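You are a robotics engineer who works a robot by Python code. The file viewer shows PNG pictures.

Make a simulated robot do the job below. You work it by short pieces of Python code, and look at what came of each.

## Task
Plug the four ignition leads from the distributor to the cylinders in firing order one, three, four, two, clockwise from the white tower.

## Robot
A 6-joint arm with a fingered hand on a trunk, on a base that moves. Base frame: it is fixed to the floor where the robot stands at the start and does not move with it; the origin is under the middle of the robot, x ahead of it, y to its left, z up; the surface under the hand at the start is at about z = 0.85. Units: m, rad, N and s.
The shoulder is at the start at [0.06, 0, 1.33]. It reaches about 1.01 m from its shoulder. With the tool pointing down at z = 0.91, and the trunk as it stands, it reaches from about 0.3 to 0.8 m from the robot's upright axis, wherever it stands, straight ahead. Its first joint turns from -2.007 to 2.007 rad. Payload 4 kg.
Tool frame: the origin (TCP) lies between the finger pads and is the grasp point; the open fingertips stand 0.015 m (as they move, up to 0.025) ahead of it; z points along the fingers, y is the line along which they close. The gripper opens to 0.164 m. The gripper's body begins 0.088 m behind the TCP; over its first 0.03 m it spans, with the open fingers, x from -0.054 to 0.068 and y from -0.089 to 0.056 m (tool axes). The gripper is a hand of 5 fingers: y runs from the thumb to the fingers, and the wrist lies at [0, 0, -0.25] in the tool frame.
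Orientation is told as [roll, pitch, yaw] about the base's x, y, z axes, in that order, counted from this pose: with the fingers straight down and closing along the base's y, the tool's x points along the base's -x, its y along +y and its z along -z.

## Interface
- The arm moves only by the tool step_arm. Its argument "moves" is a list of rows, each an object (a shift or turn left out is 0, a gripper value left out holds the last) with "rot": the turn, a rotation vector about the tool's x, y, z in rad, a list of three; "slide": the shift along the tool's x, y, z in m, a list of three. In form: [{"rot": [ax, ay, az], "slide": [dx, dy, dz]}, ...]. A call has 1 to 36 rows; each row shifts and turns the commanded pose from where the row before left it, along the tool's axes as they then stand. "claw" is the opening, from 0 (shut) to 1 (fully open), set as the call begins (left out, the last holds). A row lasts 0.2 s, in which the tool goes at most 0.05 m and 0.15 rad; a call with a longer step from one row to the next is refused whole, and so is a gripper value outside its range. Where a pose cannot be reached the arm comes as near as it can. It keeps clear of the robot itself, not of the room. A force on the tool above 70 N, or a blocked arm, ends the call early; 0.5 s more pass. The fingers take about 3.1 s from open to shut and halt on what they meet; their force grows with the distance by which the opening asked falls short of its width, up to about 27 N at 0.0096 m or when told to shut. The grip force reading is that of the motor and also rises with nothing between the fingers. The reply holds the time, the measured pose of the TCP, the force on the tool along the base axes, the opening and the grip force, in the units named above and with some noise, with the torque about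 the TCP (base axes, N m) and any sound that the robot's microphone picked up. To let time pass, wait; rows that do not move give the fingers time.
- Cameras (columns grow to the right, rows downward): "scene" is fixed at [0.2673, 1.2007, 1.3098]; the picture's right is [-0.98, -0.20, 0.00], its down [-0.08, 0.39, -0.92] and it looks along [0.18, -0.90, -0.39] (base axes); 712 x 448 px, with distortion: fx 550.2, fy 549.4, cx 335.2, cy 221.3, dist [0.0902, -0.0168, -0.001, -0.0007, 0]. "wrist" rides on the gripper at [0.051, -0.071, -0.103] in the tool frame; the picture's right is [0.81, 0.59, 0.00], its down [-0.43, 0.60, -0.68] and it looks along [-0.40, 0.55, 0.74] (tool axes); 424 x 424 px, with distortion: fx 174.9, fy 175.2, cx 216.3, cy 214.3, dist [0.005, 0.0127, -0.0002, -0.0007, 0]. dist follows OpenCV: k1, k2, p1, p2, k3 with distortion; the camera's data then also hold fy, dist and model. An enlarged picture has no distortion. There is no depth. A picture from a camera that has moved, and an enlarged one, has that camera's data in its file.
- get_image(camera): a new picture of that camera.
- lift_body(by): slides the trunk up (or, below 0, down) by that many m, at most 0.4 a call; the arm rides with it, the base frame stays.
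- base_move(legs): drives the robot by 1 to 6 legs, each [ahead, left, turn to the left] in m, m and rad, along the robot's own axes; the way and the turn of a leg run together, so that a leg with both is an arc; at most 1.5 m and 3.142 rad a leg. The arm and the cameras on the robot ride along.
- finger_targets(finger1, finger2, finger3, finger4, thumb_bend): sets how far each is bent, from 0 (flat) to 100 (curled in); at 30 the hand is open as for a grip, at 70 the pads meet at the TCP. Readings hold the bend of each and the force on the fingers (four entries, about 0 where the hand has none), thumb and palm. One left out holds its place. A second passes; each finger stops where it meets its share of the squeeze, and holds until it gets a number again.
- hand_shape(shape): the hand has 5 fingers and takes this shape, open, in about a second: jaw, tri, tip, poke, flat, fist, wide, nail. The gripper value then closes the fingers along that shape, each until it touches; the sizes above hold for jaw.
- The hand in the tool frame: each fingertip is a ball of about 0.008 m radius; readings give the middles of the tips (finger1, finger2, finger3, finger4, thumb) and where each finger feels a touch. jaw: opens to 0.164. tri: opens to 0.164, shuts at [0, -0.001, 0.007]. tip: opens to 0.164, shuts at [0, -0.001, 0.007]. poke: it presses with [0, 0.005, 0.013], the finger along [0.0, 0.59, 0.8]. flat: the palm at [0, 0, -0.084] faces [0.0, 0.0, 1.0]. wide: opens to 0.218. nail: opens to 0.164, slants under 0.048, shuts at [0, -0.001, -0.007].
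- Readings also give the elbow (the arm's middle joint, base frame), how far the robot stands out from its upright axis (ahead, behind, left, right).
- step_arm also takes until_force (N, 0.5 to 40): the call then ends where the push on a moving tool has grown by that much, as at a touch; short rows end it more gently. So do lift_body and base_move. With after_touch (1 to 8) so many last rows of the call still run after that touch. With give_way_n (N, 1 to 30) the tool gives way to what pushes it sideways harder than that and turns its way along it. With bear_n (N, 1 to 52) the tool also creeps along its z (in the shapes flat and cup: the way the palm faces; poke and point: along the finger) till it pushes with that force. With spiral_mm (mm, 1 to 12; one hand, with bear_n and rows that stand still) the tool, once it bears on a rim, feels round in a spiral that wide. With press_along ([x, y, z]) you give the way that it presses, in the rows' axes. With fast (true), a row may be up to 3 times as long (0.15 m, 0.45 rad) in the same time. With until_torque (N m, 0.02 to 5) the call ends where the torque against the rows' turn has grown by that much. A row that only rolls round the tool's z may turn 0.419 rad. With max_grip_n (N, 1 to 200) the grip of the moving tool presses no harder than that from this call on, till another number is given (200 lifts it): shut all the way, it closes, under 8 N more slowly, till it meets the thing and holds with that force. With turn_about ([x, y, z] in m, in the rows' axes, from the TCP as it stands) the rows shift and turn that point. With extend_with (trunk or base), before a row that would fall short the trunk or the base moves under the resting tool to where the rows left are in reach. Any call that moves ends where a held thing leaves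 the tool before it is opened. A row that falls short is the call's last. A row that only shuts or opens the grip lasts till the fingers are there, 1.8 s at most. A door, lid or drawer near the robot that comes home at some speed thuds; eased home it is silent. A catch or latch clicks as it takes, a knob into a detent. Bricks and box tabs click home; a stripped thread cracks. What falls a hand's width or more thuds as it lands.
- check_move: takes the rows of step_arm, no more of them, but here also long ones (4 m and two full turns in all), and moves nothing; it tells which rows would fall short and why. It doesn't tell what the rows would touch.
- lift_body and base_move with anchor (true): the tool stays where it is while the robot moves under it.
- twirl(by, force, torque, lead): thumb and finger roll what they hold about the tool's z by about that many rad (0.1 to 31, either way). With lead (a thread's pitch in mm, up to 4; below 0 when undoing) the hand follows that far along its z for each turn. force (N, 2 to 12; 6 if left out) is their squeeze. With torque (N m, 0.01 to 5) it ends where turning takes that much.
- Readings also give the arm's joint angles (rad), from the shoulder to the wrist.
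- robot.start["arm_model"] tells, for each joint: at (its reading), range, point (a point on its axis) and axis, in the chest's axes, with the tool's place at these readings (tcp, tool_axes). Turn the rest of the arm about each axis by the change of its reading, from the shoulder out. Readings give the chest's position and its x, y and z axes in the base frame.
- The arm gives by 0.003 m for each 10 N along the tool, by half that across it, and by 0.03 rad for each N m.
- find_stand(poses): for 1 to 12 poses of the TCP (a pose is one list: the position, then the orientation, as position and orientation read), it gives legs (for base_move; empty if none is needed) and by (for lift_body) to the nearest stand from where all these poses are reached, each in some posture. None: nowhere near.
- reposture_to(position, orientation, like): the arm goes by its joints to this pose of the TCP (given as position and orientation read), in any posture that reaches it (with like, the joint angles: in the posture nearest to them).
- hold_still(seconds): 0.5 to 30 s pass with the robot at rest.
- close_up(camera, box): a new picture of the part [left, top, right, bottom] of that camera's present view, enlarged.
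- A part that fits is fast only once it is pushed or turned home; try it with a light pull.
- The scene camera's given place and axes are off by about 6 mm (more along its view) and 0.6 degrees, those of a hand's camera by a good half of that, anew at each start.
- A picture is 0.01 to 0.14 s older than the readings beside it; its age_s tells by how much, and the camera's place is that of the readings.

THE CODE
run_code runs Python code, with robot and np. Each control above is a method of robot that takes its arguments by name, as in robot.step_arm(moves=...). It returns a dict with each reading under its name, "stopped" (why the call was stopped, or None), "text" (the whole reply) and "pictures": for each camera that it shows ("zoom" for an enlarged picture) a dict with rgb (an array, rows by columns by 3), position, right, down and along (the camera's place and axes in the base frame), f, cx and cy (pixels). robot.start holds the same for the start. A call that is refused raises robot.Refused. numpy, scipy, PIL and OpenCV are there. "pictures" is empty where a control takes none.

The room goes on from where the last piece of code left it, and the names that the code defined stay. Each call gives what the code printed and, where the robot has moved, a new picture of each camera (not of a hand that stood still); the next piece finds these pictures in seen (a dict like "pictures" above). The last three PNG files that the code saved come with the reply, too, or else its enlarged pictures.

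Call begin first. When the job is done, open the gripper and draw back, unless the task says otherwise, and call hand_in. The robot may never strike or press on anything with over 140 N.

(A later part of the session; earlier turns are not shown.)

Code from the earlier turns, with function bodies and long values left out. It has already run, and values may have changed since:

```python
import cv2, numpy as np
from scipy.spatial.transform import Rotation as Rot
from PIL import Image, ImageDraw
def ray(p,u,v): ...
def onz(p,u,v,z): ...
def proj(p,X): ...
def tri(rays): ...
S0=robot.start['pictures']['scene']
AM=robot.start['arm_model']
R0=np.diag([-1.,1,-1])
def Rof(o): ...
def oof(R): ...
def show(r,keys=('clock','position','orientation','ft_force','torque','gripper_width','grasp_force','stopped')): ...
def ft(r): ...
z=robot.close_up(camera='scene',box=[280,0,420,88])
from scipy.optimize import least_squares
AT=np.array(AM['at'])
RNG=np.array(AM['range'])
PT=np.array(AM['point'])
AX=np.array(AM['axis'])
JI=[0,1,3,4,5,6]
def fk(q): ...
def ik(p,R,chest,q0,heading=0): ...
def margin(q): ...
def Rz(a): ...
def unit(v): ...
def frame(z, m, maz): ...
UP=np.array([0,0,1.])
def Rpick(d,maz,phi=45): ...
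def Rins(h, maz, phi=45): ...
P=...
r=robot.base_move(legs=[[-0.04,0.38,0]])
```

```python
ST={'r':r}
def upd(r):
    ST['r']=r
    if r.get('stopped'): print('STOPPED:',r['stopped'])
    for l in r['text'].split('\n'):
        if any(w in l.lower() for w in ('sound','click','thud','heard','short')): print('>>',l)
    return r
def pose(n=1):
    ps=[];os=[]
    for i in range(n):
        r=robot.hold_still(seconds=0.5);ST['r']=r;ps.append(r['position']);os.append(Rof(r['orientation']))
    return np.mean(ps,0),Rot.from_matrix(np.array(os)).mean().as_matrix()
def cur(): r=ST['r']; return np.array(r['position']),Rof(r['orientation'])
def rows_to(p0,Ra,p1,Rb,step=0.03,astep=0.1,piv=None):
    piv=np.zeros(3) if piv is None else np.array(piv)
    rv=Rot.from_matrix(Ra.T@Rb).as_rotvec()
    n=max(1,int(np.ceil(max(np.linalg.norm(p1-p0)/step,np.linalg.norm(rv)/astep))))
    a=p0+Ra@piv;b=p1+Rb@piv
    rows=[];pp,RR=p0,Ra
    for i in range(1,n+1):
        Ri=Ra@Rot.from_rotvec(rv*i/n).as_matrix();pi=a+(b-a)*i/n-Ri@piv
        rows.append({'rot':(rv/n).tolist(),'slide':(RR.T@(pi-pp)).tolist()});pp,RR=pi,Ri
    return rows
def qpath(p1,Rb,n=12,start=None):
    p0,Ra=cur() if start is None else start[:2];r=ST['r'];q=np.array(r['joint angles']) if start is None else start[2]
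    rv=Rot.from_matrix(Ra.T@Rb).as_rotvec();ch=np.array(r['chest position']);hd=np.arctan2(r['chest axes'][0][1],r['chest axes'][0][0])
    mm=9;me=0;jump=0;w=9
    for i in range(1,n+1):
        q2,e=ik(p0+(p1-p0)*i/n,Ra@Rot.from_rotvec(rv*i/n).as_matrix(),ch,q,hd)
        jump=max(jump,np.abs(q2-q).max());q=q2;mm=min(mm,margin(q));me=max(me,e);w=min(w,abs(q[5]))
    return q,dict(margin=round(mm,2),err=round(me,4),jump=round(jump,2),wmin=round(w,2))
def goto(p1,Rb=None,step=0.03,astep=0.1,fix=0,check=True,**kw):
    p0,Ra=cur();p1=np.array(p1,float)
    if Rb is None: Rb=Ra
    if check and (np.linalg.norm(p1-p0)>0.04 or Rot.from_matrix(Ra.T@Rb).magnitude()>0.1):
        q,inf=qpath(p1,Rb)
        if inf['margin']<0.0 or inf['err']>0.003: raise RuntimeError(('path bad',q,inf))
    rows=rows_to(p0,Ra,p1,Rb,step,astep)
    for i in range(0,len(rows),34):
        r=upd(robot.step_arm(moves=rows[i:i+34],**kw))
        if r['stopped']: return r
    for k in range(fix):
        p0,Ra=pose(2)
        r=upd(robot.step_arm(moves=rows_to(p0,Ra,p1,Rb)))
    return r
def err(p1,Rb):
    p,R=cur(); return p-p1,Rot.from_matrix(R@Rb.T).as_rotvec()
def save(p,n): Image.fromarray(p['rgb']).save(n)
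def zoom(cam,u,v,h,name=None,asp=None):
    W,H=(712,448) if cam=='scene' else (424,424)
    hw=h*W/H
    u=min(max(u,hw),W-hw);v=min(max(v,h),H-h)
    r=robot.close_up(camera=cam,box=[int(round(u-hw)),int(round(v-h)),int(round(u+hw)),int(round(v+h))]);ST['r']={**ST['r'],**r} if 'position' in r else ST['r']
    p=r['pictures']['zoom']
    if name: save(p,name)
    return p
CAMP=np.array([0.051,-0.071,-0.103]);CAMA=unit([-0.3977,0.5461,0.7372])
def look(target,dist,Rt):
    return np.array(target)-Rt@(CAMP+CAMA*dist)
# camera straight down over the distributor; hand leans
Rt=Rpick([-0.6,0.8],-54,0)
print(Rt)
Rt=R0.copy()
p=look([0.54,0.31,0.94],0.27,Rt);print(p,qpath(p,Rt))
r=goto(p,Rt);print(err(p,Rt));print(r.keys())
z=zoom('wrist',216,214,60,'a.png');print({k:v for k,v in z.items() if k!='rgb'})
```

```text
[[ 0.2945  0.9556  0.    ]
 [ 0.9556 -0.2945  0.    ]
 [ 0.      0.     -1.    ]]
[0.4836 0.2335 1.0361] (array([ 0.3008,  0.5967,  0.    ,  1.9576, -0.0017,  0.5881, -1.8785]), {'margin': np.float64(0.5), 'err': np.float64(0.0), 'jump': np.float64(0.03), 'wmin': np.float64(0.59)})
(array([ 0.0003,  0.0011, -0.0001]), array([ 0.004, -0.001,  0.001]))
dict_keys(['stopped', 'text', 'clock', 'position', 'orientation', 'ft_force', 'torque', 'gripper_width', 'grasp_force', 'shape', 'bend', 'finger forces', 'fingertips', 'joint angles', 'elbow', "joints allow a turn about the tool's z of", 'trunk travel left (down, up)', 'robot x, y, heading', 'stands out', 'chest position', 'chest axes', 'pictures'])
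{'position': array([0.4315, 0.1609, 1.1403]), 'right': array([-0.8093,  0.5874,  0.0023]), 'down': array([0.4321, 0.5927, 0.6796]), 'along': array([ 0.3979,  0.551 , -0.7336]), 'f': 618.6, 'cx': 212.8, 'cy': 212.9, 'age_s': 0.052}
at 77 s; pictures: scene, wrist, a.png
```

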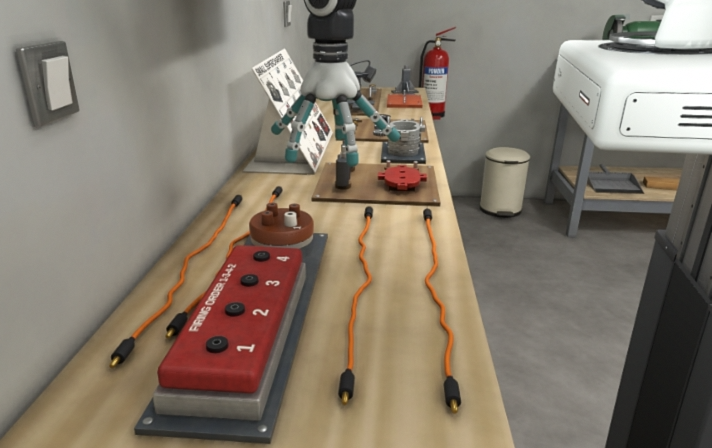

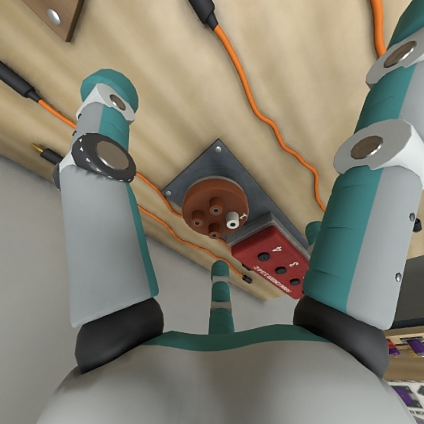

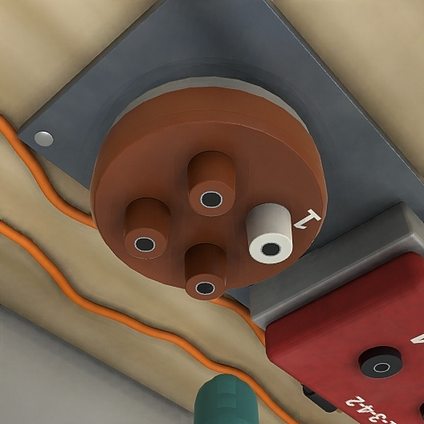

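```python
zs=dict(position=S0['position'],right=S0['right'],down=S0['down'],along=S0['along'],f=2057.9,cx=560.9,cy=191.8)
SK={}
for n,a,b in [('T1',(270,248),(393,163)),('T2',(212,199),(408,131)),('T4',(145,244),(325,128)),('T3',(205,288),(307,160)),('c4',(381,368),(285,315))]:
    X,e=tri([ray(z,*a),ray(zs,*b)]);SK[n]=X;print(n,X,e)
zc=SK['c4'][2]
for n,(u,v) in dict(c1=(217,341),c2=(235,307),c3=(250,279)).items():
    SK[n]=onz(S0,u,v,zc);print(n,SK[n])
def nxy(p,u,v):
    o,d=ray(p,u,v);return np.array([d@p['right'],d@p['down']])/(d@p['along'])
def rectify(p,X,half=0.012,res=0.0001,z=None):
    g=np.arange(-half,half+1e-9,res);xx,yy=np.meshgrid(g,g)
    P3=np.stack([X[0]-yy,X[1]-xx,np.full_like(xx,X[2])],-1)  # picture up = +x, left = +y
    uv=proj(p,P3.reshape(-1,3)).reshape(len(g),len(g),2).astype(np.float32)
    return cv2.remap(p['rgb'],uv[...,0],uv[...,1],cv2.INTER_CUBIC),P3
def findhole(p,X,white=False,half=0.012):
    im,P3=rectify(p,X,half);g=im.astype(np.float32).min(2)
    n=121;c=60;yy,xx=np.mgrid[:n,:n];rr=np.hypot(xx-c,yy-c)*0.1
    best=None
    for r0 in np.arange(2.8,4.4,0.1):
        if white: T=1/(1+np.exp(-(rr-r0)/0.2))
        else: T=np.exp(-((rr-r0)/0.4)**2)
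        m=cv2.matchTemplate(g,T.astype(np.float32),cv2.TM_CCOEFF_NORMED);_,v,_,loc=cv2.minMaxLoc(m)
        if best is None or v>best[0]: best=(v,r0,loc)
    v,r0,loc=best;Xc=P3[loc[1]+c,loc[0]+c]
    im=im.copy();cv2.drawMarker(im,(loc[0]+c,loc[1]+c),(0,255,0),cv2.MARKER_CROSS,10,1)
    return Xc,v,r0,im
OBS=[];SOBS={}
def mosaic(ims,name,nc=4):
    h,w=ims[0].shape[:2];nr=(len(ims)+nc-1)//nc;M=np.zeros((nr*h,nc*w,3),np.uint8)
    for i,a in enumerate(ims): M[i//nc*h:i//nc*h+h,i%nc*w:i%nc*w+w]=a
    Image.fromarray(M).save(name)
ims=[]
for n,X in SK.items():
    u,v=proj(S0,X)[0];p=zoom('scene',u,v,38)
    Xc,sc,r0,im=findhole(p,X,n=='T1');ims.append(im);print(n,Xc,sc,r0)
    SOBS[n]=nxy(p,*proj(p,Xc)[0])
mosaic(ims,'a.png')
```

```text
T1 [0.5259 0.3402 0.9432] [0.0037803705302689172, 0.0037803705302687876]
T2 [0.5295 0.3003 0.9437] [0.0037365274202465566, 0.003736527420246852]
T4 [0.5699 0.3043 0.9439] [0.0034589415824153595, 0.003458941582415358]
T3 [0.5662 0.3447 0.9436] [0.0036228205905457444, 0.0036228205905458034]
c4 [0.5337 0.478  0.9306] [0.00399291651511009, 0.003992916515110009]
c1 [0.5071 0.7047 0.9306]
c2 [0.5135 0.6318 0.9306]
c3 [0.5195 0.5587 0.9306]
T1 [0.5214 0.3452 0.9432] 0.9946502447128296 4.300000000000001
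T2 [0.525  0.305  0.9437] 0.8714550137519836 4.400000000000001
T4 [0.5656 0.3094 0.9439] 0.8565261363983154 4.400000000000001
T3 [0.5618 0.3499 0.9436] 0.8711841702461243 4.400000000000001
c4 [0.5289 0.4809 0.9306] 0.9271984100341797 4.400000000000001
c1 [0.5069 0.7061 0.9306] 0.9186525940895081 4.400000000000001
c2 [0.5142 0.6311 0.9306] 0.9514364004135132 4.400000000000001
c3 [0.5215 0.5562 0.9306] 0.9373505711555481 4.400000000000001
at 77 s; pictures: a.png
```

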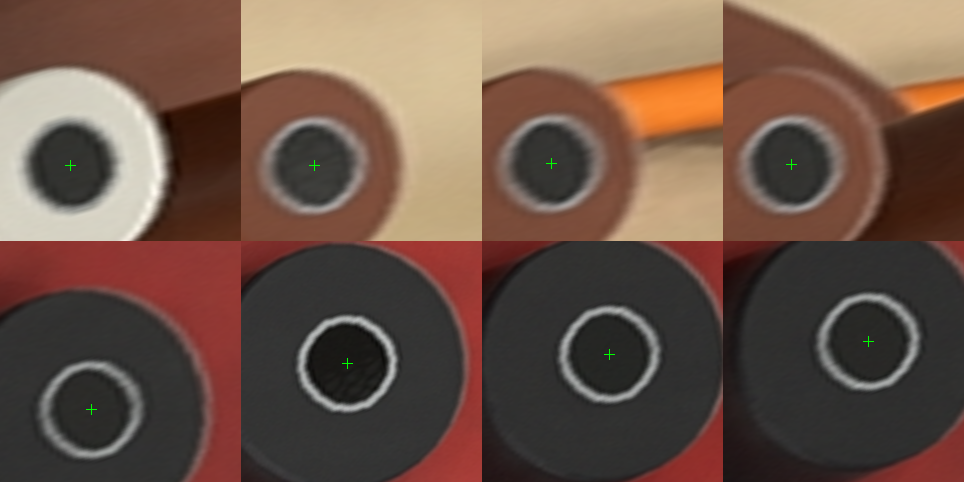

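```python
def findhole(p,X,white=False,half=0.016):
    im,P3=rectify(p,X,half);g=im.astype(np.float32).min(2)
    n=131;c=65;yy,xx=np.mgrid[:n,:n];rr=np.hypot(xx-c,yy-c)*0.1
    r0=4.4 if white else 4.5
    T=1/(1+np.exp(-(rr-r0)/0.2)) if white else np.exp(-((rr-r0)/0.4)**2)
    m=cv2.matchTemplate(g,T.astype(np.float32),cv2.TM_CCOEFF_NORMED);_,v,_,loc=cv2.minMaxLoc(m)
    Xc=P3[loc[1]+c,loc[0]+c]
    im=im.copy();cv2.drawMarker(im,(loc[0]+c,loc[1]+c),(0,255,0),cv2.MARKER_CROSS,10,1)
    return Xc,v,r0,im
def collect(names=None):
    p,R=pose(4);W=robot.get_image(camera='wrist')['pictures']['wrist'];o={};ims=[]
    for n,X in SK.items():
        if names and n not in names: continue
        if (X-W['position'])@W['along']<0.05: continue
        u,v=proj(W,X)[0]
        if not(30<u<394 and 20<v<330): continue
        zp=zoom('wrist',u,v,36);Xc,sc,r0,im=findhole(zp,X,n=='T1')
        if sc>0.7: o[n]=nxy(zp,*proj(zp,Xc)[0]);ims.append(im[::2,::2])
    OBS.append(dict(p=p,R=R,o=o,W={k:v for k,v in W.items() if k!='rgb'}));print(len(OBS),p,list(o));return ims
for n in ('c1','c2','c3'): SK[n]=SK[n]+[0.004,-0.002,0]
ims=collect()
for tgt,yaw,dist in [([.545,.34,.94],-40,.24),([.545,.34,.94],-100,.24),([.545,.34,.94],40,.25),([.53,.5,.93],20,.25),([.52,.64,.93],0,.24),([.52,.6,.93],-60,.26),([.52,.55,.93],-120,.26)]:
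    Rt=Rz(np.radians(yaw))@R0;p=look(tgt,dist,Rt);q,inf=qpath(p,Rt);print(p,q,inf)
    if inf['margin']<0.05: continue
    goto(p,Rt,astep=0.14);ims+=collect()
mosaic(ims,'a.png',8)
```

```text
1 [0.4839 0.2346 1.0359] ['T1', 'T2', 'T4', 'T3', 'c4', 'c2', 'c3']
[0.4723 0.3226 1.0139] [ 0.1138  0.5936  0.      2.055  -0.0016  0.4939 -0.9934] {'margin': np.float64(0.51), 'err': np.float64(0.0), 'jump': np.float64(0.08), 'wmin': np.float64(0.49)}
2 [0.4744 0.3208 1.0122] ['T1', 'T2', 'T4', 'T3', 'c4']
[0.4936 0.3942 1.0139] [-0.0413  0.6237  0.      1.9948 -0.0011  0.5242  0.2085] {'margin': np.float64(0.52), 'err': np.float64(0.0), 'jump': np.float64(0.1), 'wmin': np.float64(0.5)}
3 [0.4915 0.3922 1.0154] ['T1', 'c4']
[0.55   0.2587 1.0213] [ 0.2142  0.731   0.      1.7545 -0.0014  0.657  -2.4904] {'margin': np.float64(0.51), 'err': np.float64(0.0), 'jump': np.float64(0.23), 'wmin': np.float64(0.53)}
4 [0.5285 0.2605 1.0089] ['T1', 'T2', 'T4', 'T3', 'c4', 'c2', 'c3']
[0.5069 0.4219 1.0113] [-0.1043  0.6531  0.      1.948  -0.001   0.5416 -1.8247] {'margin': np.float64(0.55), 'err': np.float64(0.0), 'jump': np.float64(0.06), 'wmin': np.float64(0.54)}
5 [0.507  0.4224 1.0116] ['T1', 'T4', 'c4', 'c1', 'c2', 'c3']
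[0.4755 0.5799 1.0039] [-0.4282  0.6856  0.      1.9132 -0.0001  0.544  -1.1524] {'margin': np.float64(0.61), 'err': np.float64(0.0), 'jump': np.float64(0.06), 'wmin': np.float64(0.53)}
6 [0.4762 0.5805 1.0023] ['c1', 'c2', 'c3']
[0.4323 0.6099 1.0187] [-0.5221  0.6084  0.      2.0072  0.0001  0.5272 -0.0115] {'margin': np.float64(0.56), 'err': np.float64(0.0), 'jump': np.float64(0.1), 'wmin': np.float64(0.53)}
7 [0.4322 0.6086 1.0202] ['T1', 'T4', 'c1']
[0.4847 0.6309 1.0187] [-0.5086  0.7084  0.      1.8087  0.0001  0.6257  1.0222] {'margin': np.float64(0.57), 'err': np.float64(0.0), 'jump': np.float64(0.09), 'wmin': np.float64(0.54)}
8 [0.4834 0.6318 1.0162] []
at 111 s; hardest press of base, trunk or arm so far: 71 N; pictures: scene, wrist, a.png
```

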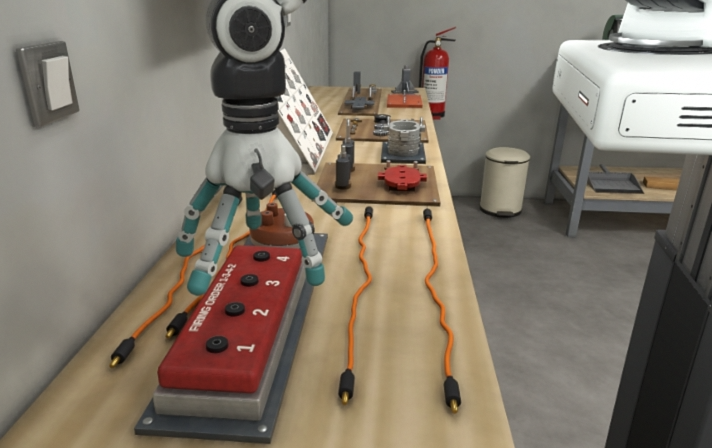

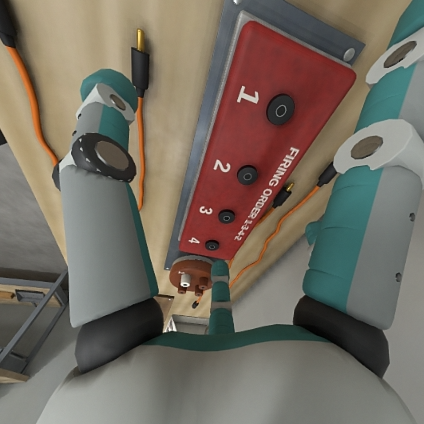

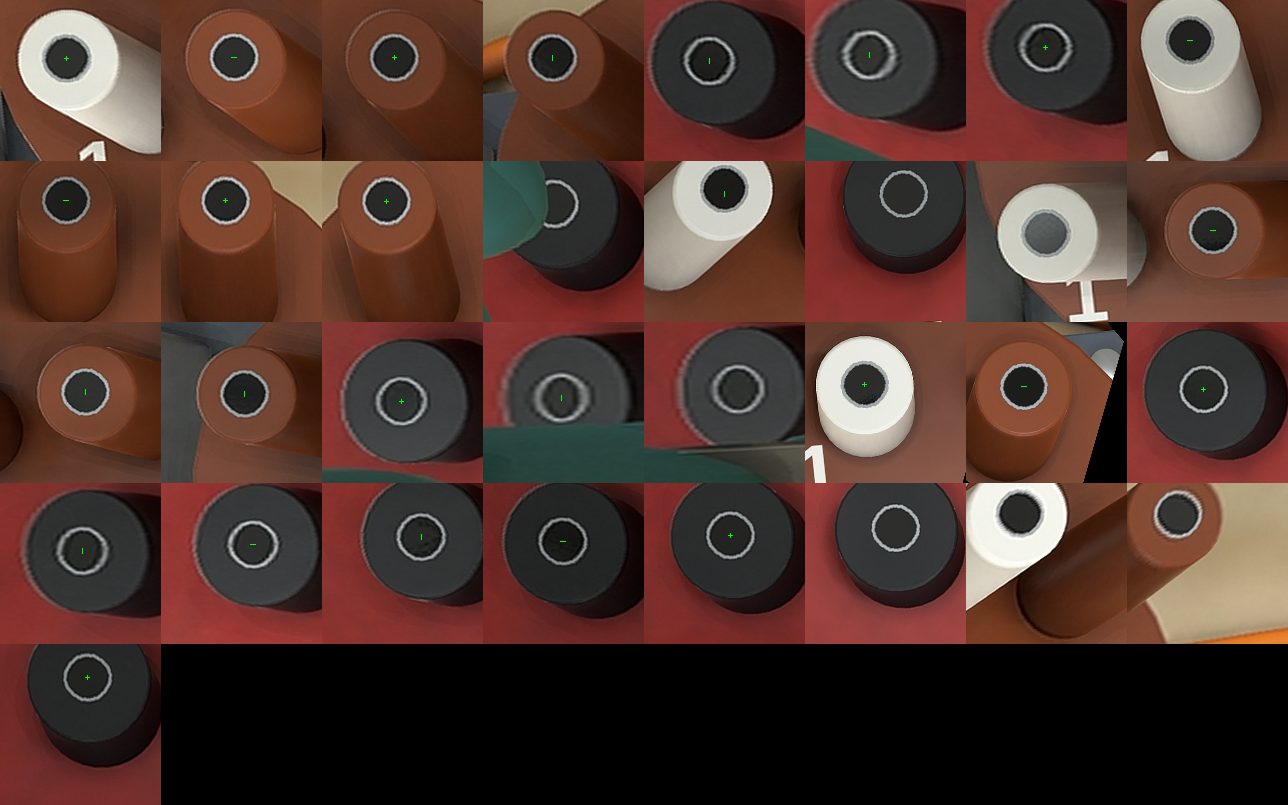

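```python
LOG=[]
def upd(r):
    ST['r']=r;LOG.append(r['text'])
    if r.get('stopped'): print('STOPPED:',r['stopped'])
    known=set(robot.start.keys())|{'mean force',"joints allow a turn about the tool's z of"}
    for l in r['text'].split('\n'):
        if l.split(':')[0] not in known: print('>>',l)
    return r
print(ST['r']['text'])
Rt=Rz(np.radians(-36))@R0
goto([0.43,0.5,1.05],Rt,step=0.02,astep=0.08);print(err(np.array([0.43,0.5,1.05]),Rt))
Rt=Rins([-1,0.15],-54,35);p=np.array([0.47,0.46,1.07])
print(qpath(p,Rt))
print(robot.check_move(moves=rows_to(*cur(),p,Rt))['text'])
```

```text
clock: 110.8
position: [0.4834, 0.6318, 1.0162]
orientation: [0.001, -0.006, -2.093]
ft_force: [0.4, 0.2, -0.9]
mean force: [-0.4, 0.2, 0.09]
torque: [0.01, 0.01, -0.01]
gripper_width: 0.1629
grasp_force: 0.1
shape: tip
bend: [0.0, 30.0, 30.0, 0.0, 29.0]
finger forces: [0.1, 0.1, 0.1, 0.0, 0.0, 0.0]
fingertips: [[0.1122, -0.036, -0.01], [0.0529, 0.0731, 0.0058], [-0.0525, 0.0731, 0.0072], [-0.1134, -0.0372, -0.0112], [0.0002, -0.09, 0.0059]]
joint angles: [-0.511, 0.707, 0.0, 1.81, -0.007, 0.628, 1.031]
elbow: [0.2467, 0.5022, 1.5712]
trunk travel left (down, up): [-0.858, 0.132]
robot x, y, heading: [-0.0402, 0.3785, -0.011]
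stands out: [0.62, 0.31, 0.387, 0.308]
chest position: [-0.0363, 0.3802, 1.3303]
chest axes: [[1.0, -0.0099, -0.0015], [0.0099, 0.9999, -0.0019], [0.0015, 0.0019, 1.0]]
hardest press of base, trunk or arm so far: 71 N
stops so far: 1
>> hardest press of base, trunk or arm so far: 71 N
>> stops so far: 1
(array([-0.0004,  0.    ,  0.0017]), array([ 0.0013, -0.0034,  0.0033]))
(array([-0.4382,  0.5262,  0.    ,  2.5672, -2.5442,  0.9189,  2.4792]), {'margin': np.float64(-0.0), 'err': np.float64(0.0), 'jump': np.float64(0.92), 'wmin': np.float64(0.12)})
every row is in reach
fingertips at the last pose, as now bent (base frame): [[0.42, 0.537, 0.998], [0.505, 0.54, 1.089], [0.528, 0.45, 1.139], [0.465, 0.345, 1.105], [0.426, 0.413, 1.006]]
at 115 s; hardest press of base, trunk or arm so far: 71 N; pictures: scene, wrist
```

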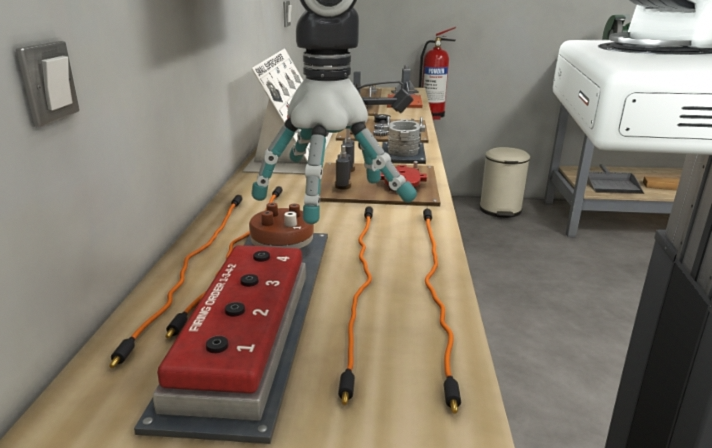

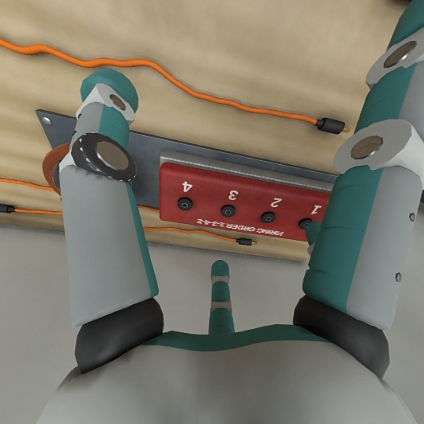

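```python
def pose(n=1):
    ps=[];os=[]
    for i in range(n):
        r=upd(robot.hold_still(seconds=0.5));ps.append(r['position']);os.append(Rof(r['orientation']))
    return np.mean(ps,0),Rot.from_matrix(np.array(os)).mean().as_matrix()
LAST={}
def upd(r):
    ST['r']=r;LOG.append(r['text'])
    if r.get('stopped'): print('STOPPED:',r['stopped'])
    known=set(robot.start.keys())|{'mean force',"joints allow a turn about the tool's z of"}
    for l in r['text'].split('\n'):
        k=l.split(':')[0]
        if k.startswith('hardest') or k.startswith('stops so far'):
            if LAST.get(k)!=l: print('>>',l);LAST[k]=l
        elif k not in known: print('>>',l)
    return r
Rt=Rins([-0.7,1],-54,35);p=np.array([0.45,0.42,1.09])
print(qpath(p,Rt,24))
print(robot.check_move(moves=rows_to(*cur(),p,Rt))['text'])
goto(p,Rt,step=0.02,astep=0.06);print(err(p,Rt),ST['r']['joint angles'])
```

```text
(array([-0.6034,  0.5564,  0.    ,  2.2907, -1.3852,  0.985 ,  2.156 ]), {'margin': np.float64(0.17), 'err': np.float64(0.0), 'jump': np.float64(0.2), 'wmin': np.float64(0.34)})
every row is in reach
fingertips at the last pose, as now bent (base frame): [[0.472, 0.51, 1.018], [0.533, 0.451, 1.109], [0.484, 0.372, 1.159], [0.365, 0.345, 1.126], [0.386, 0.419, 1.026]]
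>> hardest press of base, trunk or arm so far: 71 N
>> stops so far: 1
(array([ 0.0009, -0.0013, -0.0008]), array([ 0.0075,  0.0019, -0.    ])) [-0.595, 0.55, 0.0, 2.295, -1.393, 0.976, 2.159]
at 121 s; hardest press of base, trunk or arm so far: 71 N; pictures: scene, wrist
```

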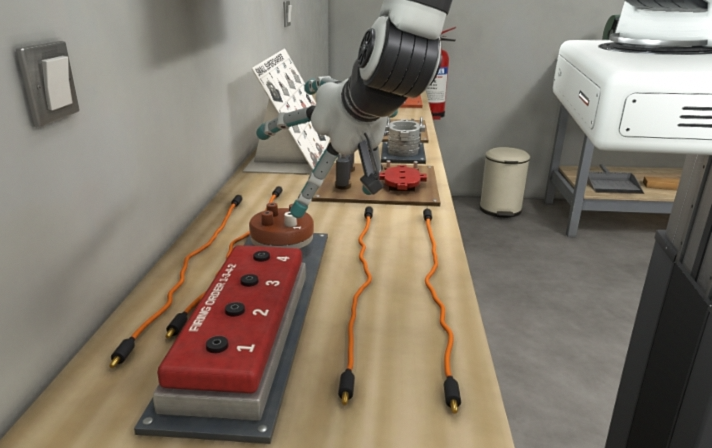

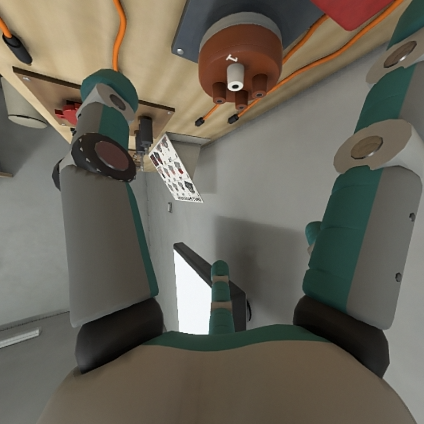

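```python
def wimg(name=None,flip=False,sc=2):
    p=robot.get_image(camera='wrist')['pictures']['wrist']
    if name: Image.fromarray(p['rgb']).resize((424*sc,424*sc),Image.LANCZOS).save(name)
    return p
M1=wimg('a.png')
Rt=Rins([-0.5,1],-54,20);p=np.array([0.42,0.56,1.17])
print(qpath(p,Rt,24))
goto(p,Rt,step=0.02,astep=0.06);print(err(p,Rt),ST['r']['joint angles'])
M2=wimg('b.png')
```

```text
(array([-0.9362,  0.671 ,  0.    ,  1.9369, -1.0037,  1.4898,  2.0377]), {'margin': np.float64(-0.08), 'err': np.float64(0.0), 'jump': np.float64(0.02), 'wmin': np.float64(0.99)})
Traceback (most recent call last):
  File "code13", line 9, in <module>
    goto(p,Rt,step=0.02,astep=0.06);print(err(p,Rt),ST['r']['joint angles'])
    ~~~~^^^^^^^^^^^^^^^^^^^^^^^^^^^
  File "code8", line 38, in goto
    if inf['margin']<0.0 or inf['err']>0.003: raise RuntimeError(('path bad',q,inf))
                                              ^^^^^^^^^^^^^^^^^^^^^^^^^^^^^^^^^^^^^^
RuntimeError: ('path bad', array([-0.9362,  0.671 ,  0.    ,  1.9369, -1.0037,  1.4898,  2.0377]), {'margin': np.float64(-0.08), 'err': np.float64(0.0), 'jump': np.float64(0.05), 'wmin': np.float64(1.01)})
at 121 s; hardest press of base, trunk or arm so far: 71 N; pictures: a.png
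```

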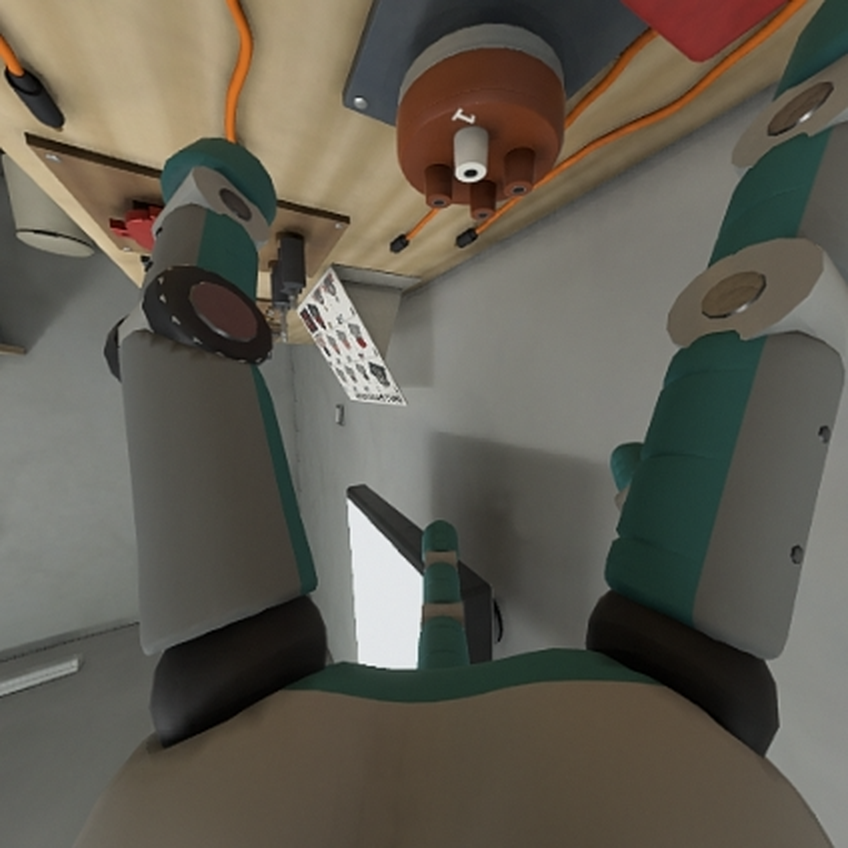

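```python
Rt=Rins([-1,0.9],-54,22);p=np.array([0.47,0.54,1.16])
print(qpath(p,Rt,24))
goto(p,Rt,step=0.02,astep=0.06);print(err(p,Rt),ST['r']['joint angles'])
M2=wimg('b.png')
```

```text
(array([-0.8615,  0.5662,  0.    ,  2.1629, -1.3974,  1.2257,  2.072 ]), {'margin': np.float64(0.19), 'err': np.float64(0.0), 'jump': np.float64(0.01), 'wmin': np.float64(0.99)})
(array([-0.0009, -0.0014,  0.0004]), array([-0.0082, -0.0037, -0.0045])) [-0.866, 0.562, 0.0, 2.166, -1.391, 1.237, 2.073]
at 123 s; hardest press of base, trunk or arm so far: 71 N; pictures: scene, wrist, b.png
```

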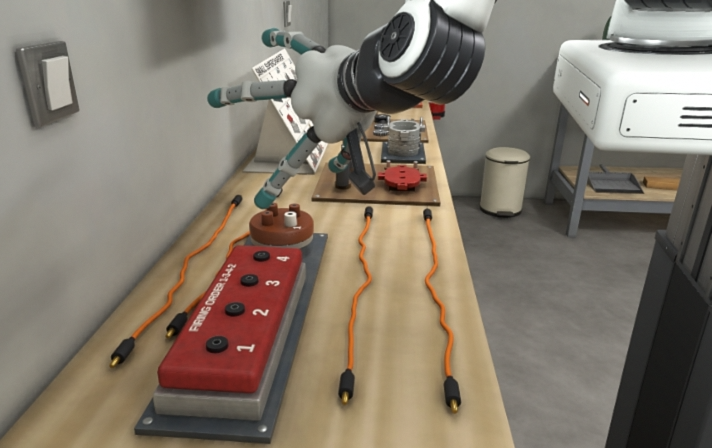

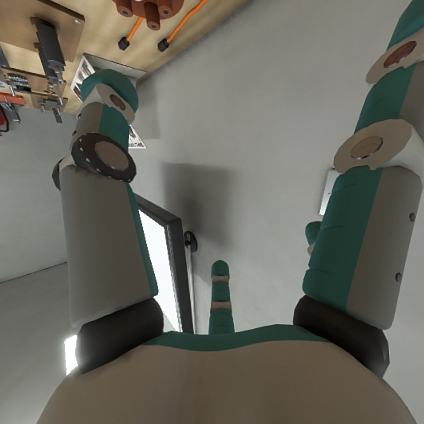

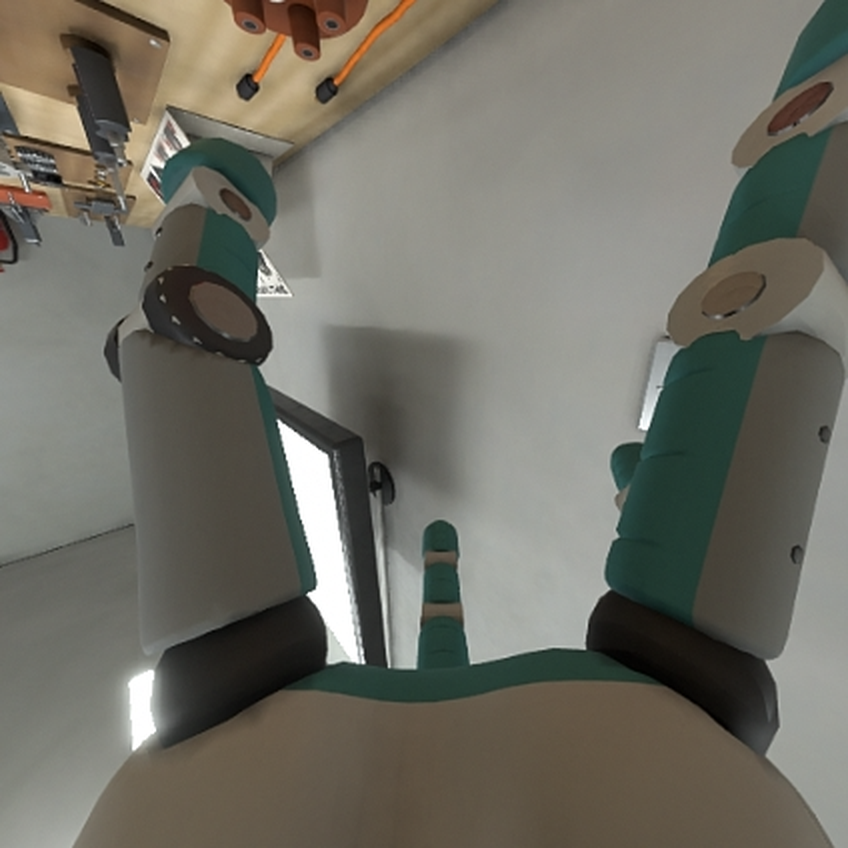

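```python
print('near back',tri([ray(M1,492/2,587/2),ray(M2,360/2,437/2)]))
print('near front',tri([ray(M1,468/2,597/2),ray(M2,333/2,449/2)]))
X,_=tri([ray(M1,492/2,587/2),ray(M2,360/2,437/2)])
print('far',onz(M1,346/2,492/2,X[2]),onz(M1,364/2,485/2,X[2]))
# calibration
names=list(SK)
Wn=OBS[0]['W'];Rc0=np.mean([o['R'].T@np.stack([o['W']['right'],o['W']['down'],o['W']['along']],1) for o in OBS],0);Rc0=Rot.from_matrix(Rc0).as_matrix()
tc0=np.mean([o['R'].T@(o['W']['position']-o['p']) for o in OBS],0);print(Rc0,tc0)
Rs0=Rot.from_matrix(np.stack([S0['right'],S0['down'],S0['along']],1)).as_matrix();ts0=np.array(S0['position'])
def bundle():
    no=len(OBS)
    def unpack(x): return x[:3],x[3:6],x[6:9],x[9:12],x[12:36].reshape(8,3),x[36:].reshape(no,6)
    def f(x):
        a,b,c,d,P,E=unpack(x);res=[]
        Rc=Rc0@Rot.from_rotvec(a).as_matrix();tc=tc0+b;Rs=Rs0@Rot.from_rotvec(c).as_matrix();ts=ts0+d
        for o,e in zip(OBS,E):
            R=Rot.from_rotvec(e[:3]).as_matrix()@o['R'];p=o['p']+e[3:]
            for n,xy in o['o'].items():
                Y=Rc.T@(R.T@(P[names.index(n)]-p)-tc);res+=list((Y[:2]/Y[2]-xy)/0.0007)
        for n,xy in SOBS.items():
            Y=Rs.T@(P[names.index(n)]-ts);res+=list((Y[:2]/Y[2]-xy)/0.0002)
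        return np.r_[res,a/0.007,b/0.003,c/0.01,d/0.006,(E[:,:3]/0.0015).ravel(),(E[:,3:]/0.0004).ravel()]
    x0=np.r_[np.zeros(12),np.array([SK[n] for n in names]).ravel(),np.zeros(6*no)]
    s=least_squares(f,x0,loss='soft_l1',x_scale=0.001);a,b,c,d,P,E=unpack(s.x)
    sd=np.sqrt(np.diag(np.linalg.inv(s.jac.T@s.jac)))
    print('rms',np.sqrt(np.mean(s.fun**2)),'max',np.abs(s.fun).max());print(a,b,c,d);print('sd',sd[:15]);print(E)
    return Rc0@Rot.from_rotvec(a).as_matrix(),tc0+b,Rs0@Rot.from_rotvec(c).as_matrix(),ts0+d,dict(zip(names,P))
Rc,tc,Rs,ts,SK2=bundle()
for n in names: print(n,SK2[n])
```

```text
near back (array([0.6109, 0.2909, 1.2819]), [0.001549563893175591, 0.0015495638931757815])
near front (array([0.5756, 0.291 , 1.2829]), [0.005535485829778414, 0.005535485829778559])
far [ 0.6105 -0.1005  1.2819] [ 0.6581 -0.1242  1.2819]
[[ 0.8089 -0.4329 -0.398 ]
 [ 0.588   0.5956  0.5473]
 [ 0.0001 -0.6767  0.7363]] [ 0.0517 -0.071  -0.1039]
rms 0.5736275965793551 max 2.8262906307894657
[ 0.0055 -0.0034  0.0019] [-0.0004 -0.004   0.0008] [-0.0065 -0.0048  0.0004] [ 0.0057 -0.0064  0.0033]
sd [0.0018 0.0023 0.0021 0.0006 0.0006 0.003  0.0036 0.0037 0.0051 0.0037 0.0031 0.0048 0.0004 0.0005 0.003 ]
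[[-0.0002 -0.0001 -0.0002  0.0001 -0.0006 -0.0001]
 [-0.0003 -0.0003  0.0001 -0.     -0.0004  0.0003]
 [-0.0002 -0.0002  0.0037  0.0004  0.0005  0.    ]
 [-0.0017  0.0002 -0.0019 -0.0001  0.0002 -0.0003]
 [ 0.0008  0.0002  0.0005 -0.0007  0.0011  0.0002]
 [ 0.0004 -0.0005 -0.0005  0.0006 -0.0001  0.0003]
 [ 0.0002  0.0009 -0.0002 -0.0002 -0.0001 -0.0007]
 [ 0.      0.      0.      0.      0.      0.    ]]
T1 [0.532  0.3395 0.9398]
T2 [0.5361 0.2988 0.9397]
T4 [0.577  0.3028 0.9397]
T3 [0.5729 0.3436 0.9398]
c4 [0.5392 0.4753 0.9278]
c1 [0.5171 0.6995 0.9277]
c2 [0.5244 0.6247 0.9278]
c3 [0.5318 0.55   0.9277]
at 123 s; hardest press of base, trunk or arm so far: 71 N; pictures: none, as the robot has not moved
```

```python
def cal(p,cam,pr=None):
    q=dict(p)
    if cam=='scene': R,t=Rs,ts
    else:
        P,RR=pr if pr is not None else cur();R,t=RR@Rc,P+RR@tc
    q.update(position=t,right=R[:,0],down=R[:,1],along=R[:,2]);return q
Sc=cal(S0,'scene')
w1=onz(Sc,0,440,.85);w2=onz(Sc,240,170,.85);print(w1,w2)
EU=unit(SK2['c1']-SK2['c4']);EU[2]=0;EN=np.array([EU[1],-EU[0],0]);print(EU,EN,w1@EN,w2@EN)
WALL=min(w1@EN,w2@EN)
def onwall(p,u,v,off=0):
    o,d=ray(p,u,v);return o+d*(WALL-off-o@EN)/(d@EN)
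print('switch',onwall(Sc,18,48),onwall(Sc,80,110),onwall(Sc,35,128),onwall(Sc,66,41))
print('poster',onz(Sc,316,172,.85),onz(Sc,243,171,.85))
def boxd(P,lo,hi): return np.linalg.norm(np.maximum(np.maximum(lo-P,P-hi),0),axis=-1)
def toE(P): P=np.atleast_2d(P);return np.stack([P@EN,P@EU,P[:,2]],1)
print('E coords',{n:toE(SK2[n])[0] for n in names},toE([[.5756,.291,1.28],[.61,-.1,1.28]]))
```

```text
[0.7239 0.8062 0.85  ] [ 0.8084 -0.1305  0.85  ]
[-0.0983  0.9952  0.    ] [0.9952 0.0983 0.    ] 0.7996841717984854 0.7916224547864668
switch [0.7316 0.6464 1.2406] [0.7405 0.5563 1.1561] [0.7312 0.6507 1.1557] [0.7406 0.5556 1.2395]
poster [ 0.606  -0.1552  0.85  ] [ 0.7976 -0.1241  0.85  ]
E coords {'T1': array([0.5628, 0.2855, 0.9398]), 'T2': array([0.5629, 0.2446, 0.9397]), 'T4': array([0.6039, 0.2446, 0.9397]), 'T3': array([0.6039, 0.2856, 0.9398]), 'c4': array([0.5834, 0.42  , 0.9278]), 'c1': array([0.5834, 0.6452, 0.9277]), 'c2': array([0.5833, 0.5701, 0.9278]), 'c3': array([0.5833, 0.4951, 0.9277])} [[ 0.6014  0.233   1.28  ]
 [ 0.5972 -0.1595  1.28  ]]
at 123 s; hardest press of base, trunk or arm so far: 71 N; pictures: none, as the robot has not moved
```

```python
def fromE(n,u,z): return EN*n+EU*u+UP*z
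OB={'panel':(np.array([.59,-.18,1.27]),np.array([.85,.245,2.])),
    'wall':(np.array([.79,-2,0]),np.array([2,2,3.])),
    'switch':(np.array([.765,.47,1.14]),np.array([.85,.585,1.25])),
    'table':(np.array([.24,-2,.8]),np.array([.9,2,.85])),
    'poster':(np.array([.58,-.5,.85]),np.array([.8,-.19,1.13])),
    'board':(np.array([.28,-.4,.85]),np.array([.58,-.06,.97])),
    'engine':(np.array([.52,.36,.85]),np.array([.647,.72,.922])),
    'dist':(np.array([.53,.21,.85]),np.array([.637,.32,.94]))}
def spheres(q,p,R):
    r=ST['r'];ch=np.array(r['chest position']);H=Rz(np.arctan2(r['chest axes'][0][1],r['chest axes'][0][0]))
    _,_,pts=fk(q);el=H@pts[2]+ch;wr=H@pts[4]+ch
    S=[(el+(wr-el)*t,0.065,'arm') for t in np.linspace(0,1,9)]
    S+=[(p+R@[0,0,-0.18],0.045,'neck'),(p+R@[0,0,-0.115],0.054,'palm'),(p+R@(CAMP-0.012*CAMA),0.024,'cam')]
    return S
def clear(q,p,R):
    best=(9,'')
    for c,rad,nm in spheres(q,p,R):
        e=toE(c)[0]
        for k,(lo,hi) in OB.items():
            d=boxd(e,lo,hi)-rad
            if d<best[0]: best=(round(float(d),3),nm+'-'+k)
    return best
def qpath(p1,Rb,n=16,start=None):
    p0,Ra=cur() if start is None else start[:2];r=ST['r'];q=np.array(r['joint angles']) if start is None else start[2]
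    rv=Rot.from_matrix(Ra.T@Rb).as_rotvec();ch=np.array(r['chest position']);hd=np.arctan2(r['chest axes'][0][1],r['chest axes'][0][0])
    mm=9;me=0;jump=0;w=9;cl=(9,'')
    for i in range(1,n+1):
        pi,Ri=p0+(p1-p0)*i/n,Ra@Rot.from_rotvec(rv*i/n).as_matrix()
        q2,e=ik(pi,Ri,ch,q,hd)
        jump=max(jump,np.abs(q2-q).max());q=q2;mm=min(mm,margin(q));me=max(me,e);w=min(w,abs(q[5]));cl=min(cl,clear(q,pi,Ri))
    return q,dict(margin=round(float(mm),2),err=round(float(me),4),jump=round(float(jump),2),wmin=round(float(w),2),clear=cl)
def goto(p1,Rb=None,step=0.025,astep=0.08,fix=0,check=True,minclear=0.005,**kw):
    p0,Ra=cur();p1=np.array(p1,float)
    if Rb is None: Rb=Ra
    if check and (np.linalg.norm(p1-p0)>0.02 or Rot.from_matrix(Ra.T@Rb).magnitude()>0.1):
        q,inf=qpath(p1,Rb)
        if inf['margin']<0.01 or inf['err']>0.003 or inf['clear'][0]<minclear or inf['jump']>0.8: raise RuntimeError(('path bad',q,inf))
    rows=rows_to(p0,Ra,p1,Rb,step,astep)
    for i in range(0,len(rows),34):
        r=upd(robot.step_arm(moves=rows[i:i+34],**kw))
        if r['stopped']: return r
    for k in range(fix):
        p0,Ra=pose(2)
        r=upd(robot.step_arm(moves=rows_to(p0,Ra,p1,Rb)))
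    return r
def plan(wps):
    st=(*cur(),np.array(ST['r']['joint angles']));ok=True
    for p,R in wps:
        q,inf=qpath(np.array(p),R,start=st);print(np.array(p),q,inf);st=(np.array(p),R,q)
        ok&=not(inf['margin']<0.01 or inf['err']>0.003 or inf['clear'][0]<0.005 or inf['jump']>0.8)
    return ok
SK=dict(SK2)
def collect(names=None):
    p,R=pose(4);Wr=robot.get_image(camera='wrist')['pictures']['wrist'];W=cal(Wr,'wrist',(p,R));o={};ims=[]
    for n,X in SK.items():
        if (X-W['position'])@W['along']<0.05: continue
        u,v=proj(W,X)[0]
        if not(30<u<394 and 20<v<330): continue
        if unit(W['position']-X)[2]<0.35: continue
        zp=cal(zoom('wrist',u,v,36),'wrist',(p,R));Xc,sc,r0,im=findhole(zp,X,n=='T1',0.012)
        if sc>0.75: o[n]=nxy(zp,*proj(zp,Xc)[0]);ims.append(im[::2,::2])
    OBS.append(dict(p=p,R=R,o=o,W={k:v for k,v in Wr.items() if k!='rgb'}));print(len(OBS),p,list(o));return ims
wps=[([.50,.42,1.07],Rins([-1,1],-54,45)),([.50,.62,1.06],Rins([-1,1],-54,45)),([.50,.45,1.07],Rins([-.3,1],-54,55)),([.46,.4,1.08],Rz(np.radians(-36))@R0),([.46,.36,1.09],Rpick(EN,-54,25)),([.50,.58,1.09],Rpick(EN,-54,10))]
plan(wps)
```

```text
[0.5  0.42 1.07] [-0.4466  0.5439  0.      2.2483 -1.5468  0.7273  2.0062] {'margin': 0.21, 'err': 0.0, 'jump': 0.03, 'wmin': 0.73, 'clear': (0.152, 'cam-engine')}
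[0.5  0.62 1.06] [-0.8108  0.7472  0.      1.8566 -1.0857  0.9255  1.8157] {'margin': 0.33, 'err': 0.0, 'jump': 0.04, 'wmin': 0.74, 'clear': (0.135, 'cam-engine')}
[0.5  0.45 1.07] [-0.4526  0.6195  0.      1.9607 -0.8384  0.8674  1.75  ] {'margin': 0.49, 'err': 0.0, 'jump': 0.03, 'wmin': 0.87, 'clear': (0.136, 'cam-engine')}
[0.46 0.4  1.08] [-0.0564  0.411   0.      2.1222 -0.001   0.6095 -0.8952] {'margin': 0.37, 'err': 0.0, 'jump': 0.22, 'wmin': 0.46, 'clear': (0.077, 'arm-panel')}
[0.46 0.36 1.09] [ 0.0802  0.2488  0.      2.4435 -1.8283 -0.0813 -2.1123] {'margin': 0.12, 'err': 0.0, 'jump': 1.58, 'wmin': 0.03, 'clear': (0.063, 'cam-panel')}
[0.5  0.58 1.09] [-0.4326  0.4733  0.      1.9947 -3.2549 -0.5118 -0.2097] {'margin': -0.43, 'err': 0.0, 'jump': 0.44, 'wmin': 0.07, 'clear': (0.08, 'cam-panel')}
at 123 s; hardest press of base, trunk or arm so far: 71 N; pictures: none, as the robot has not moved
```

```python
ims=[]
wps=wps[:3]+[([.50,.66,1.07],Rins([-.5,1],-54,62)),([.46,.45,1.08],Rz(np.radians(-36))@R0),([.49,.40,1.09],Rpick(EU,-54,35)),([.49,.58,1.09],Rpick(EU,-54,25))]
if plan(wps):
    for p,R in wps:
        goto(p,R);ims+=collect()
    mosaic(ims,'a.png',8)
    Rc,tc,Rs,ts,SK2=bundle()
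    for n in names: print(n,SK2[n])
```

```text
[0.5  0.42 1.07] [-0.4466  0.5439  0.      2.2483 -1.5468  0.7273  2.0062] {'margin': 0.21, 'err': 0.0, 'jump': 0.03, 'wmin': 0.73, 'clear': (0.152, 'cam-engine')}
[0.5  0.62 1.06] [-0.8108  0.7472  0.      1.8566 -1.0857  0.9255  1.8157] {'margin': 0.33, 'err': 0.0, 'jump': 0.04, 'wmin': 0.74, 'clear': (0.135, 'cam-engine')}
[0.5  0.45 1.07] [-0.4526  0.6195  0.      1.9607 -0.8384  0.8674  1.75  ] {'margin': 0.49, 'err': 0.0, 'jump': 0.03, 'wmin': 0.87, 'clear': (0.136, 'cam-engine')}
[0.5  0.66 1.07] [-0.7443  0.7605  0.      1.6329 -0.5777  0.9752  1.5976] {'margin': 0.44, 'err': 0.0, 'jump': 0.03, 'wmin': 0.87, 'clear': (0.162, 'cam-engine')}
[0.46 0.45 1.08] [-0.1689  0.4211  0.      2.1055 -0.0007  0.6162 -0.7829] {'margin': 0.45, 'err': 0.0, 'jump': 0.19, 'wmin': 0.53, 'clear': (0.115, 'arm-panel')}
[0.49 0.4  1.09] [0.2382 0.6003 0.     1.9196 0.7027 0.9857 0.0899] {'margin': 0.43, 'err': 0.0, 'jump': 0.06, 'wmin': 0.66, 'clear': (-0.023, 'arm-panel')}
[0.49 0.58 1.09] [-0.2058  0.536   0.      1.9569  0.6838  0.7279  0.5033] {'margin': 0.45, 'err': 0.0, 'jump': 0.04, 'wmin': 0.73, 'clear': (-0.005, 'arm-panel')}
at 123 s; hardest press of base, trunk or arm so far: 71 N; pictures: none, as the robot has not moved
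```

```python
ims=[]
wps=wps[:5]+[([.43,.44,1.07],Rpick(EU+0.3*EN,-54,30)),([.47,.6,1.06],Rpick(EU+0.3*EN,-54,25))]
if plan(wps):
    for p,R in wps:
        goto(p,R);ims+=collect()
    mosaic(ims,'a.png',8)
    Rc,tc,Rs,ts,SK2=bundle()
    for n in names: print(n,SK2[n])
```

```text
[0.5  0.42 1.07] [-0.4466  0.5439  0.      2.2483 -1.5468  0.7273  2.0062] {'margin': 0.21, 'err': 0.0, 'jump': 0.03, 'wmin': 0.73, 'clear': (0.152, 'cam-engine')}
[0.5  0.62 1.06] [-0.8108  0.7472  0.      1.8566 -1.0857  0.9255  1.8157] {'margin': 0.33, 'err': 0.0, 'jump': 0.04, 'wmin': 0.74, 'clear': (0.135, 'cam-engine')}
[0.5  0.45 1.07] [-0.4526  0.6195  0.      1.9607 -0.8384  0.8674  1.75  ] {'margin': 0.49, 'err': 0.0, 'jump': 0.03, 'wmin': 0.87, 'clear': (0.136, 'cam-engine')}
[0.5  0.66 1.07] [-0.7443  0.7605  0.      1.6329 -0.5777  0.9752  1.5976] {'margin': 0.44, 'err': 0.0, 'jump': 0.03, 'wmin': 0.87, 'clear': (0.162, 'cam-engine')}
[0.46 0.45 1.08] [-0.1689  0.4211  0.      2.1055 -0.0007  0.6162 -0.7829] {'margin': 0.45, 'err': 0.0, 'jump': 0.19, 'wmin': 0.53, 'clear': (0.115, 'arm-panel')}
[0.43 0.44 1.07] [0.1507 0.4313 0.     2.2706 0.9528 0.659  0.1414] {'margin': 0.29, 'err': 0.0, 'jump': 0.08, 'wmin': 0.64, 'clear': (0.052, 'arm-panel')}
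[0.47 0.6  1.06] [-0.2754  0.5222  0.      2.0993  0.9188  0.4967  0.5853] {'margin': 0.3, 'err': 0.0, 'jump': 0.04, 'wmin': 0.5, 'clear': (0.091, 'arm-panel')}
9 [0.5016 0.4214 1.0693] ['T1', 'T2', 'T4', 'T3']
10 [0.4996 0.6209 1.0581] ['c4', 'c2', 'c3']
11 [0.5001 0.4506 1.0724] ['T1', 'T2', 'T4', 'T3', 'c4']
12 [0.5011 0.661  1.0702] ['T1', 'T3', 'c4', 'c1', 'c2', 'c3']
13 [0.4591 0.4479 1.0782] ['T3', 'c4', 'c2', 'c3']
14 [0.4298 0.4402 1.0682] ['T1', 'T2', 'c4', 'c2', 'c3']
15 [0.4698 0.6008 1.0612] ['T1', 'c4', 'c1', 'c2', 'c3']
rms 0.623724156701939 max 3.6709250455933837
[ 0.0058 -0.0049  0.0035] [-0.0011 -0.0036  0.002 ] [-0.0052 -0.0017  0.0004] [ 0.0091 -0.0044  0.0014]
sd [0.001  0.0013 0.0012 0.0004 0.0003 0.0005 0.0026 0.0028 0.0045 0.003  0.002  0.0035 0.0002 0.0003 0.0005]
[[-0.0003  0.0001 -0.0002 -0.     -0.0004 -0.0002]
 [-0.0003 -0.0003  0.0007 -0.      0.      0.0003]
 [-0.0001 -0.0004  0.0046  0.0011  0.0015  0.0002]
 [-0.0017  0.0001 -0.0025  0.     -0.0002 -0.0006]
 [ 0.0008  0.0001  0.0003 -0.0004  0.0007  0.0001]
 [ 0.0003 -0.0006 -0.0005  0.0011 -0.0001  0.0003]
 [ 0.001   0.0003  0.0013  0.      0.0005 -0.0004]
 [-0.     -0.      0.      0.     -0.     -0.    ]
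 [ 0.0003 -0.0003  0.0003  0.0001  0.0001 -0.    ]
 [-0.0005  0.0009 -0.     -0.0008 -0.0009 -0.0002]
 [-0.0001 -0.0001 -0.0015  0.     -0.0009  0.0002]
 [-0.0002  0.0003 -0.0002 -0.0002  0.0003 -0.0002]
 [ 0.0003 -0.0002 -0.0005  0.0001  0.     -0.0001]
 [ 0.     -0.0006  0.0004  0.      0.0001  0.0009]
 [ 0.0003  0.0006 -0.0015 -0.0003 -0.0003 -0.0001]]
T1 [0.5328 0.3395 0.9386]
T2 [0.5368 0.2988 0.9387]
T4 [0.5776 0.3027 0.9386]
T3 [0.5736 0.3435 0.9386]
c4 [0.5404 0.4754 0.9264]
c1 [0.5188 0.6999 0.9261]
c2 [0.526  0.625  0.9262]
c3 [0.5332 0.5502 0.9262]
at 158 s; hardest press of base, trunk or arm so far: 71 N; pictures: scene, wrist, a.png
```

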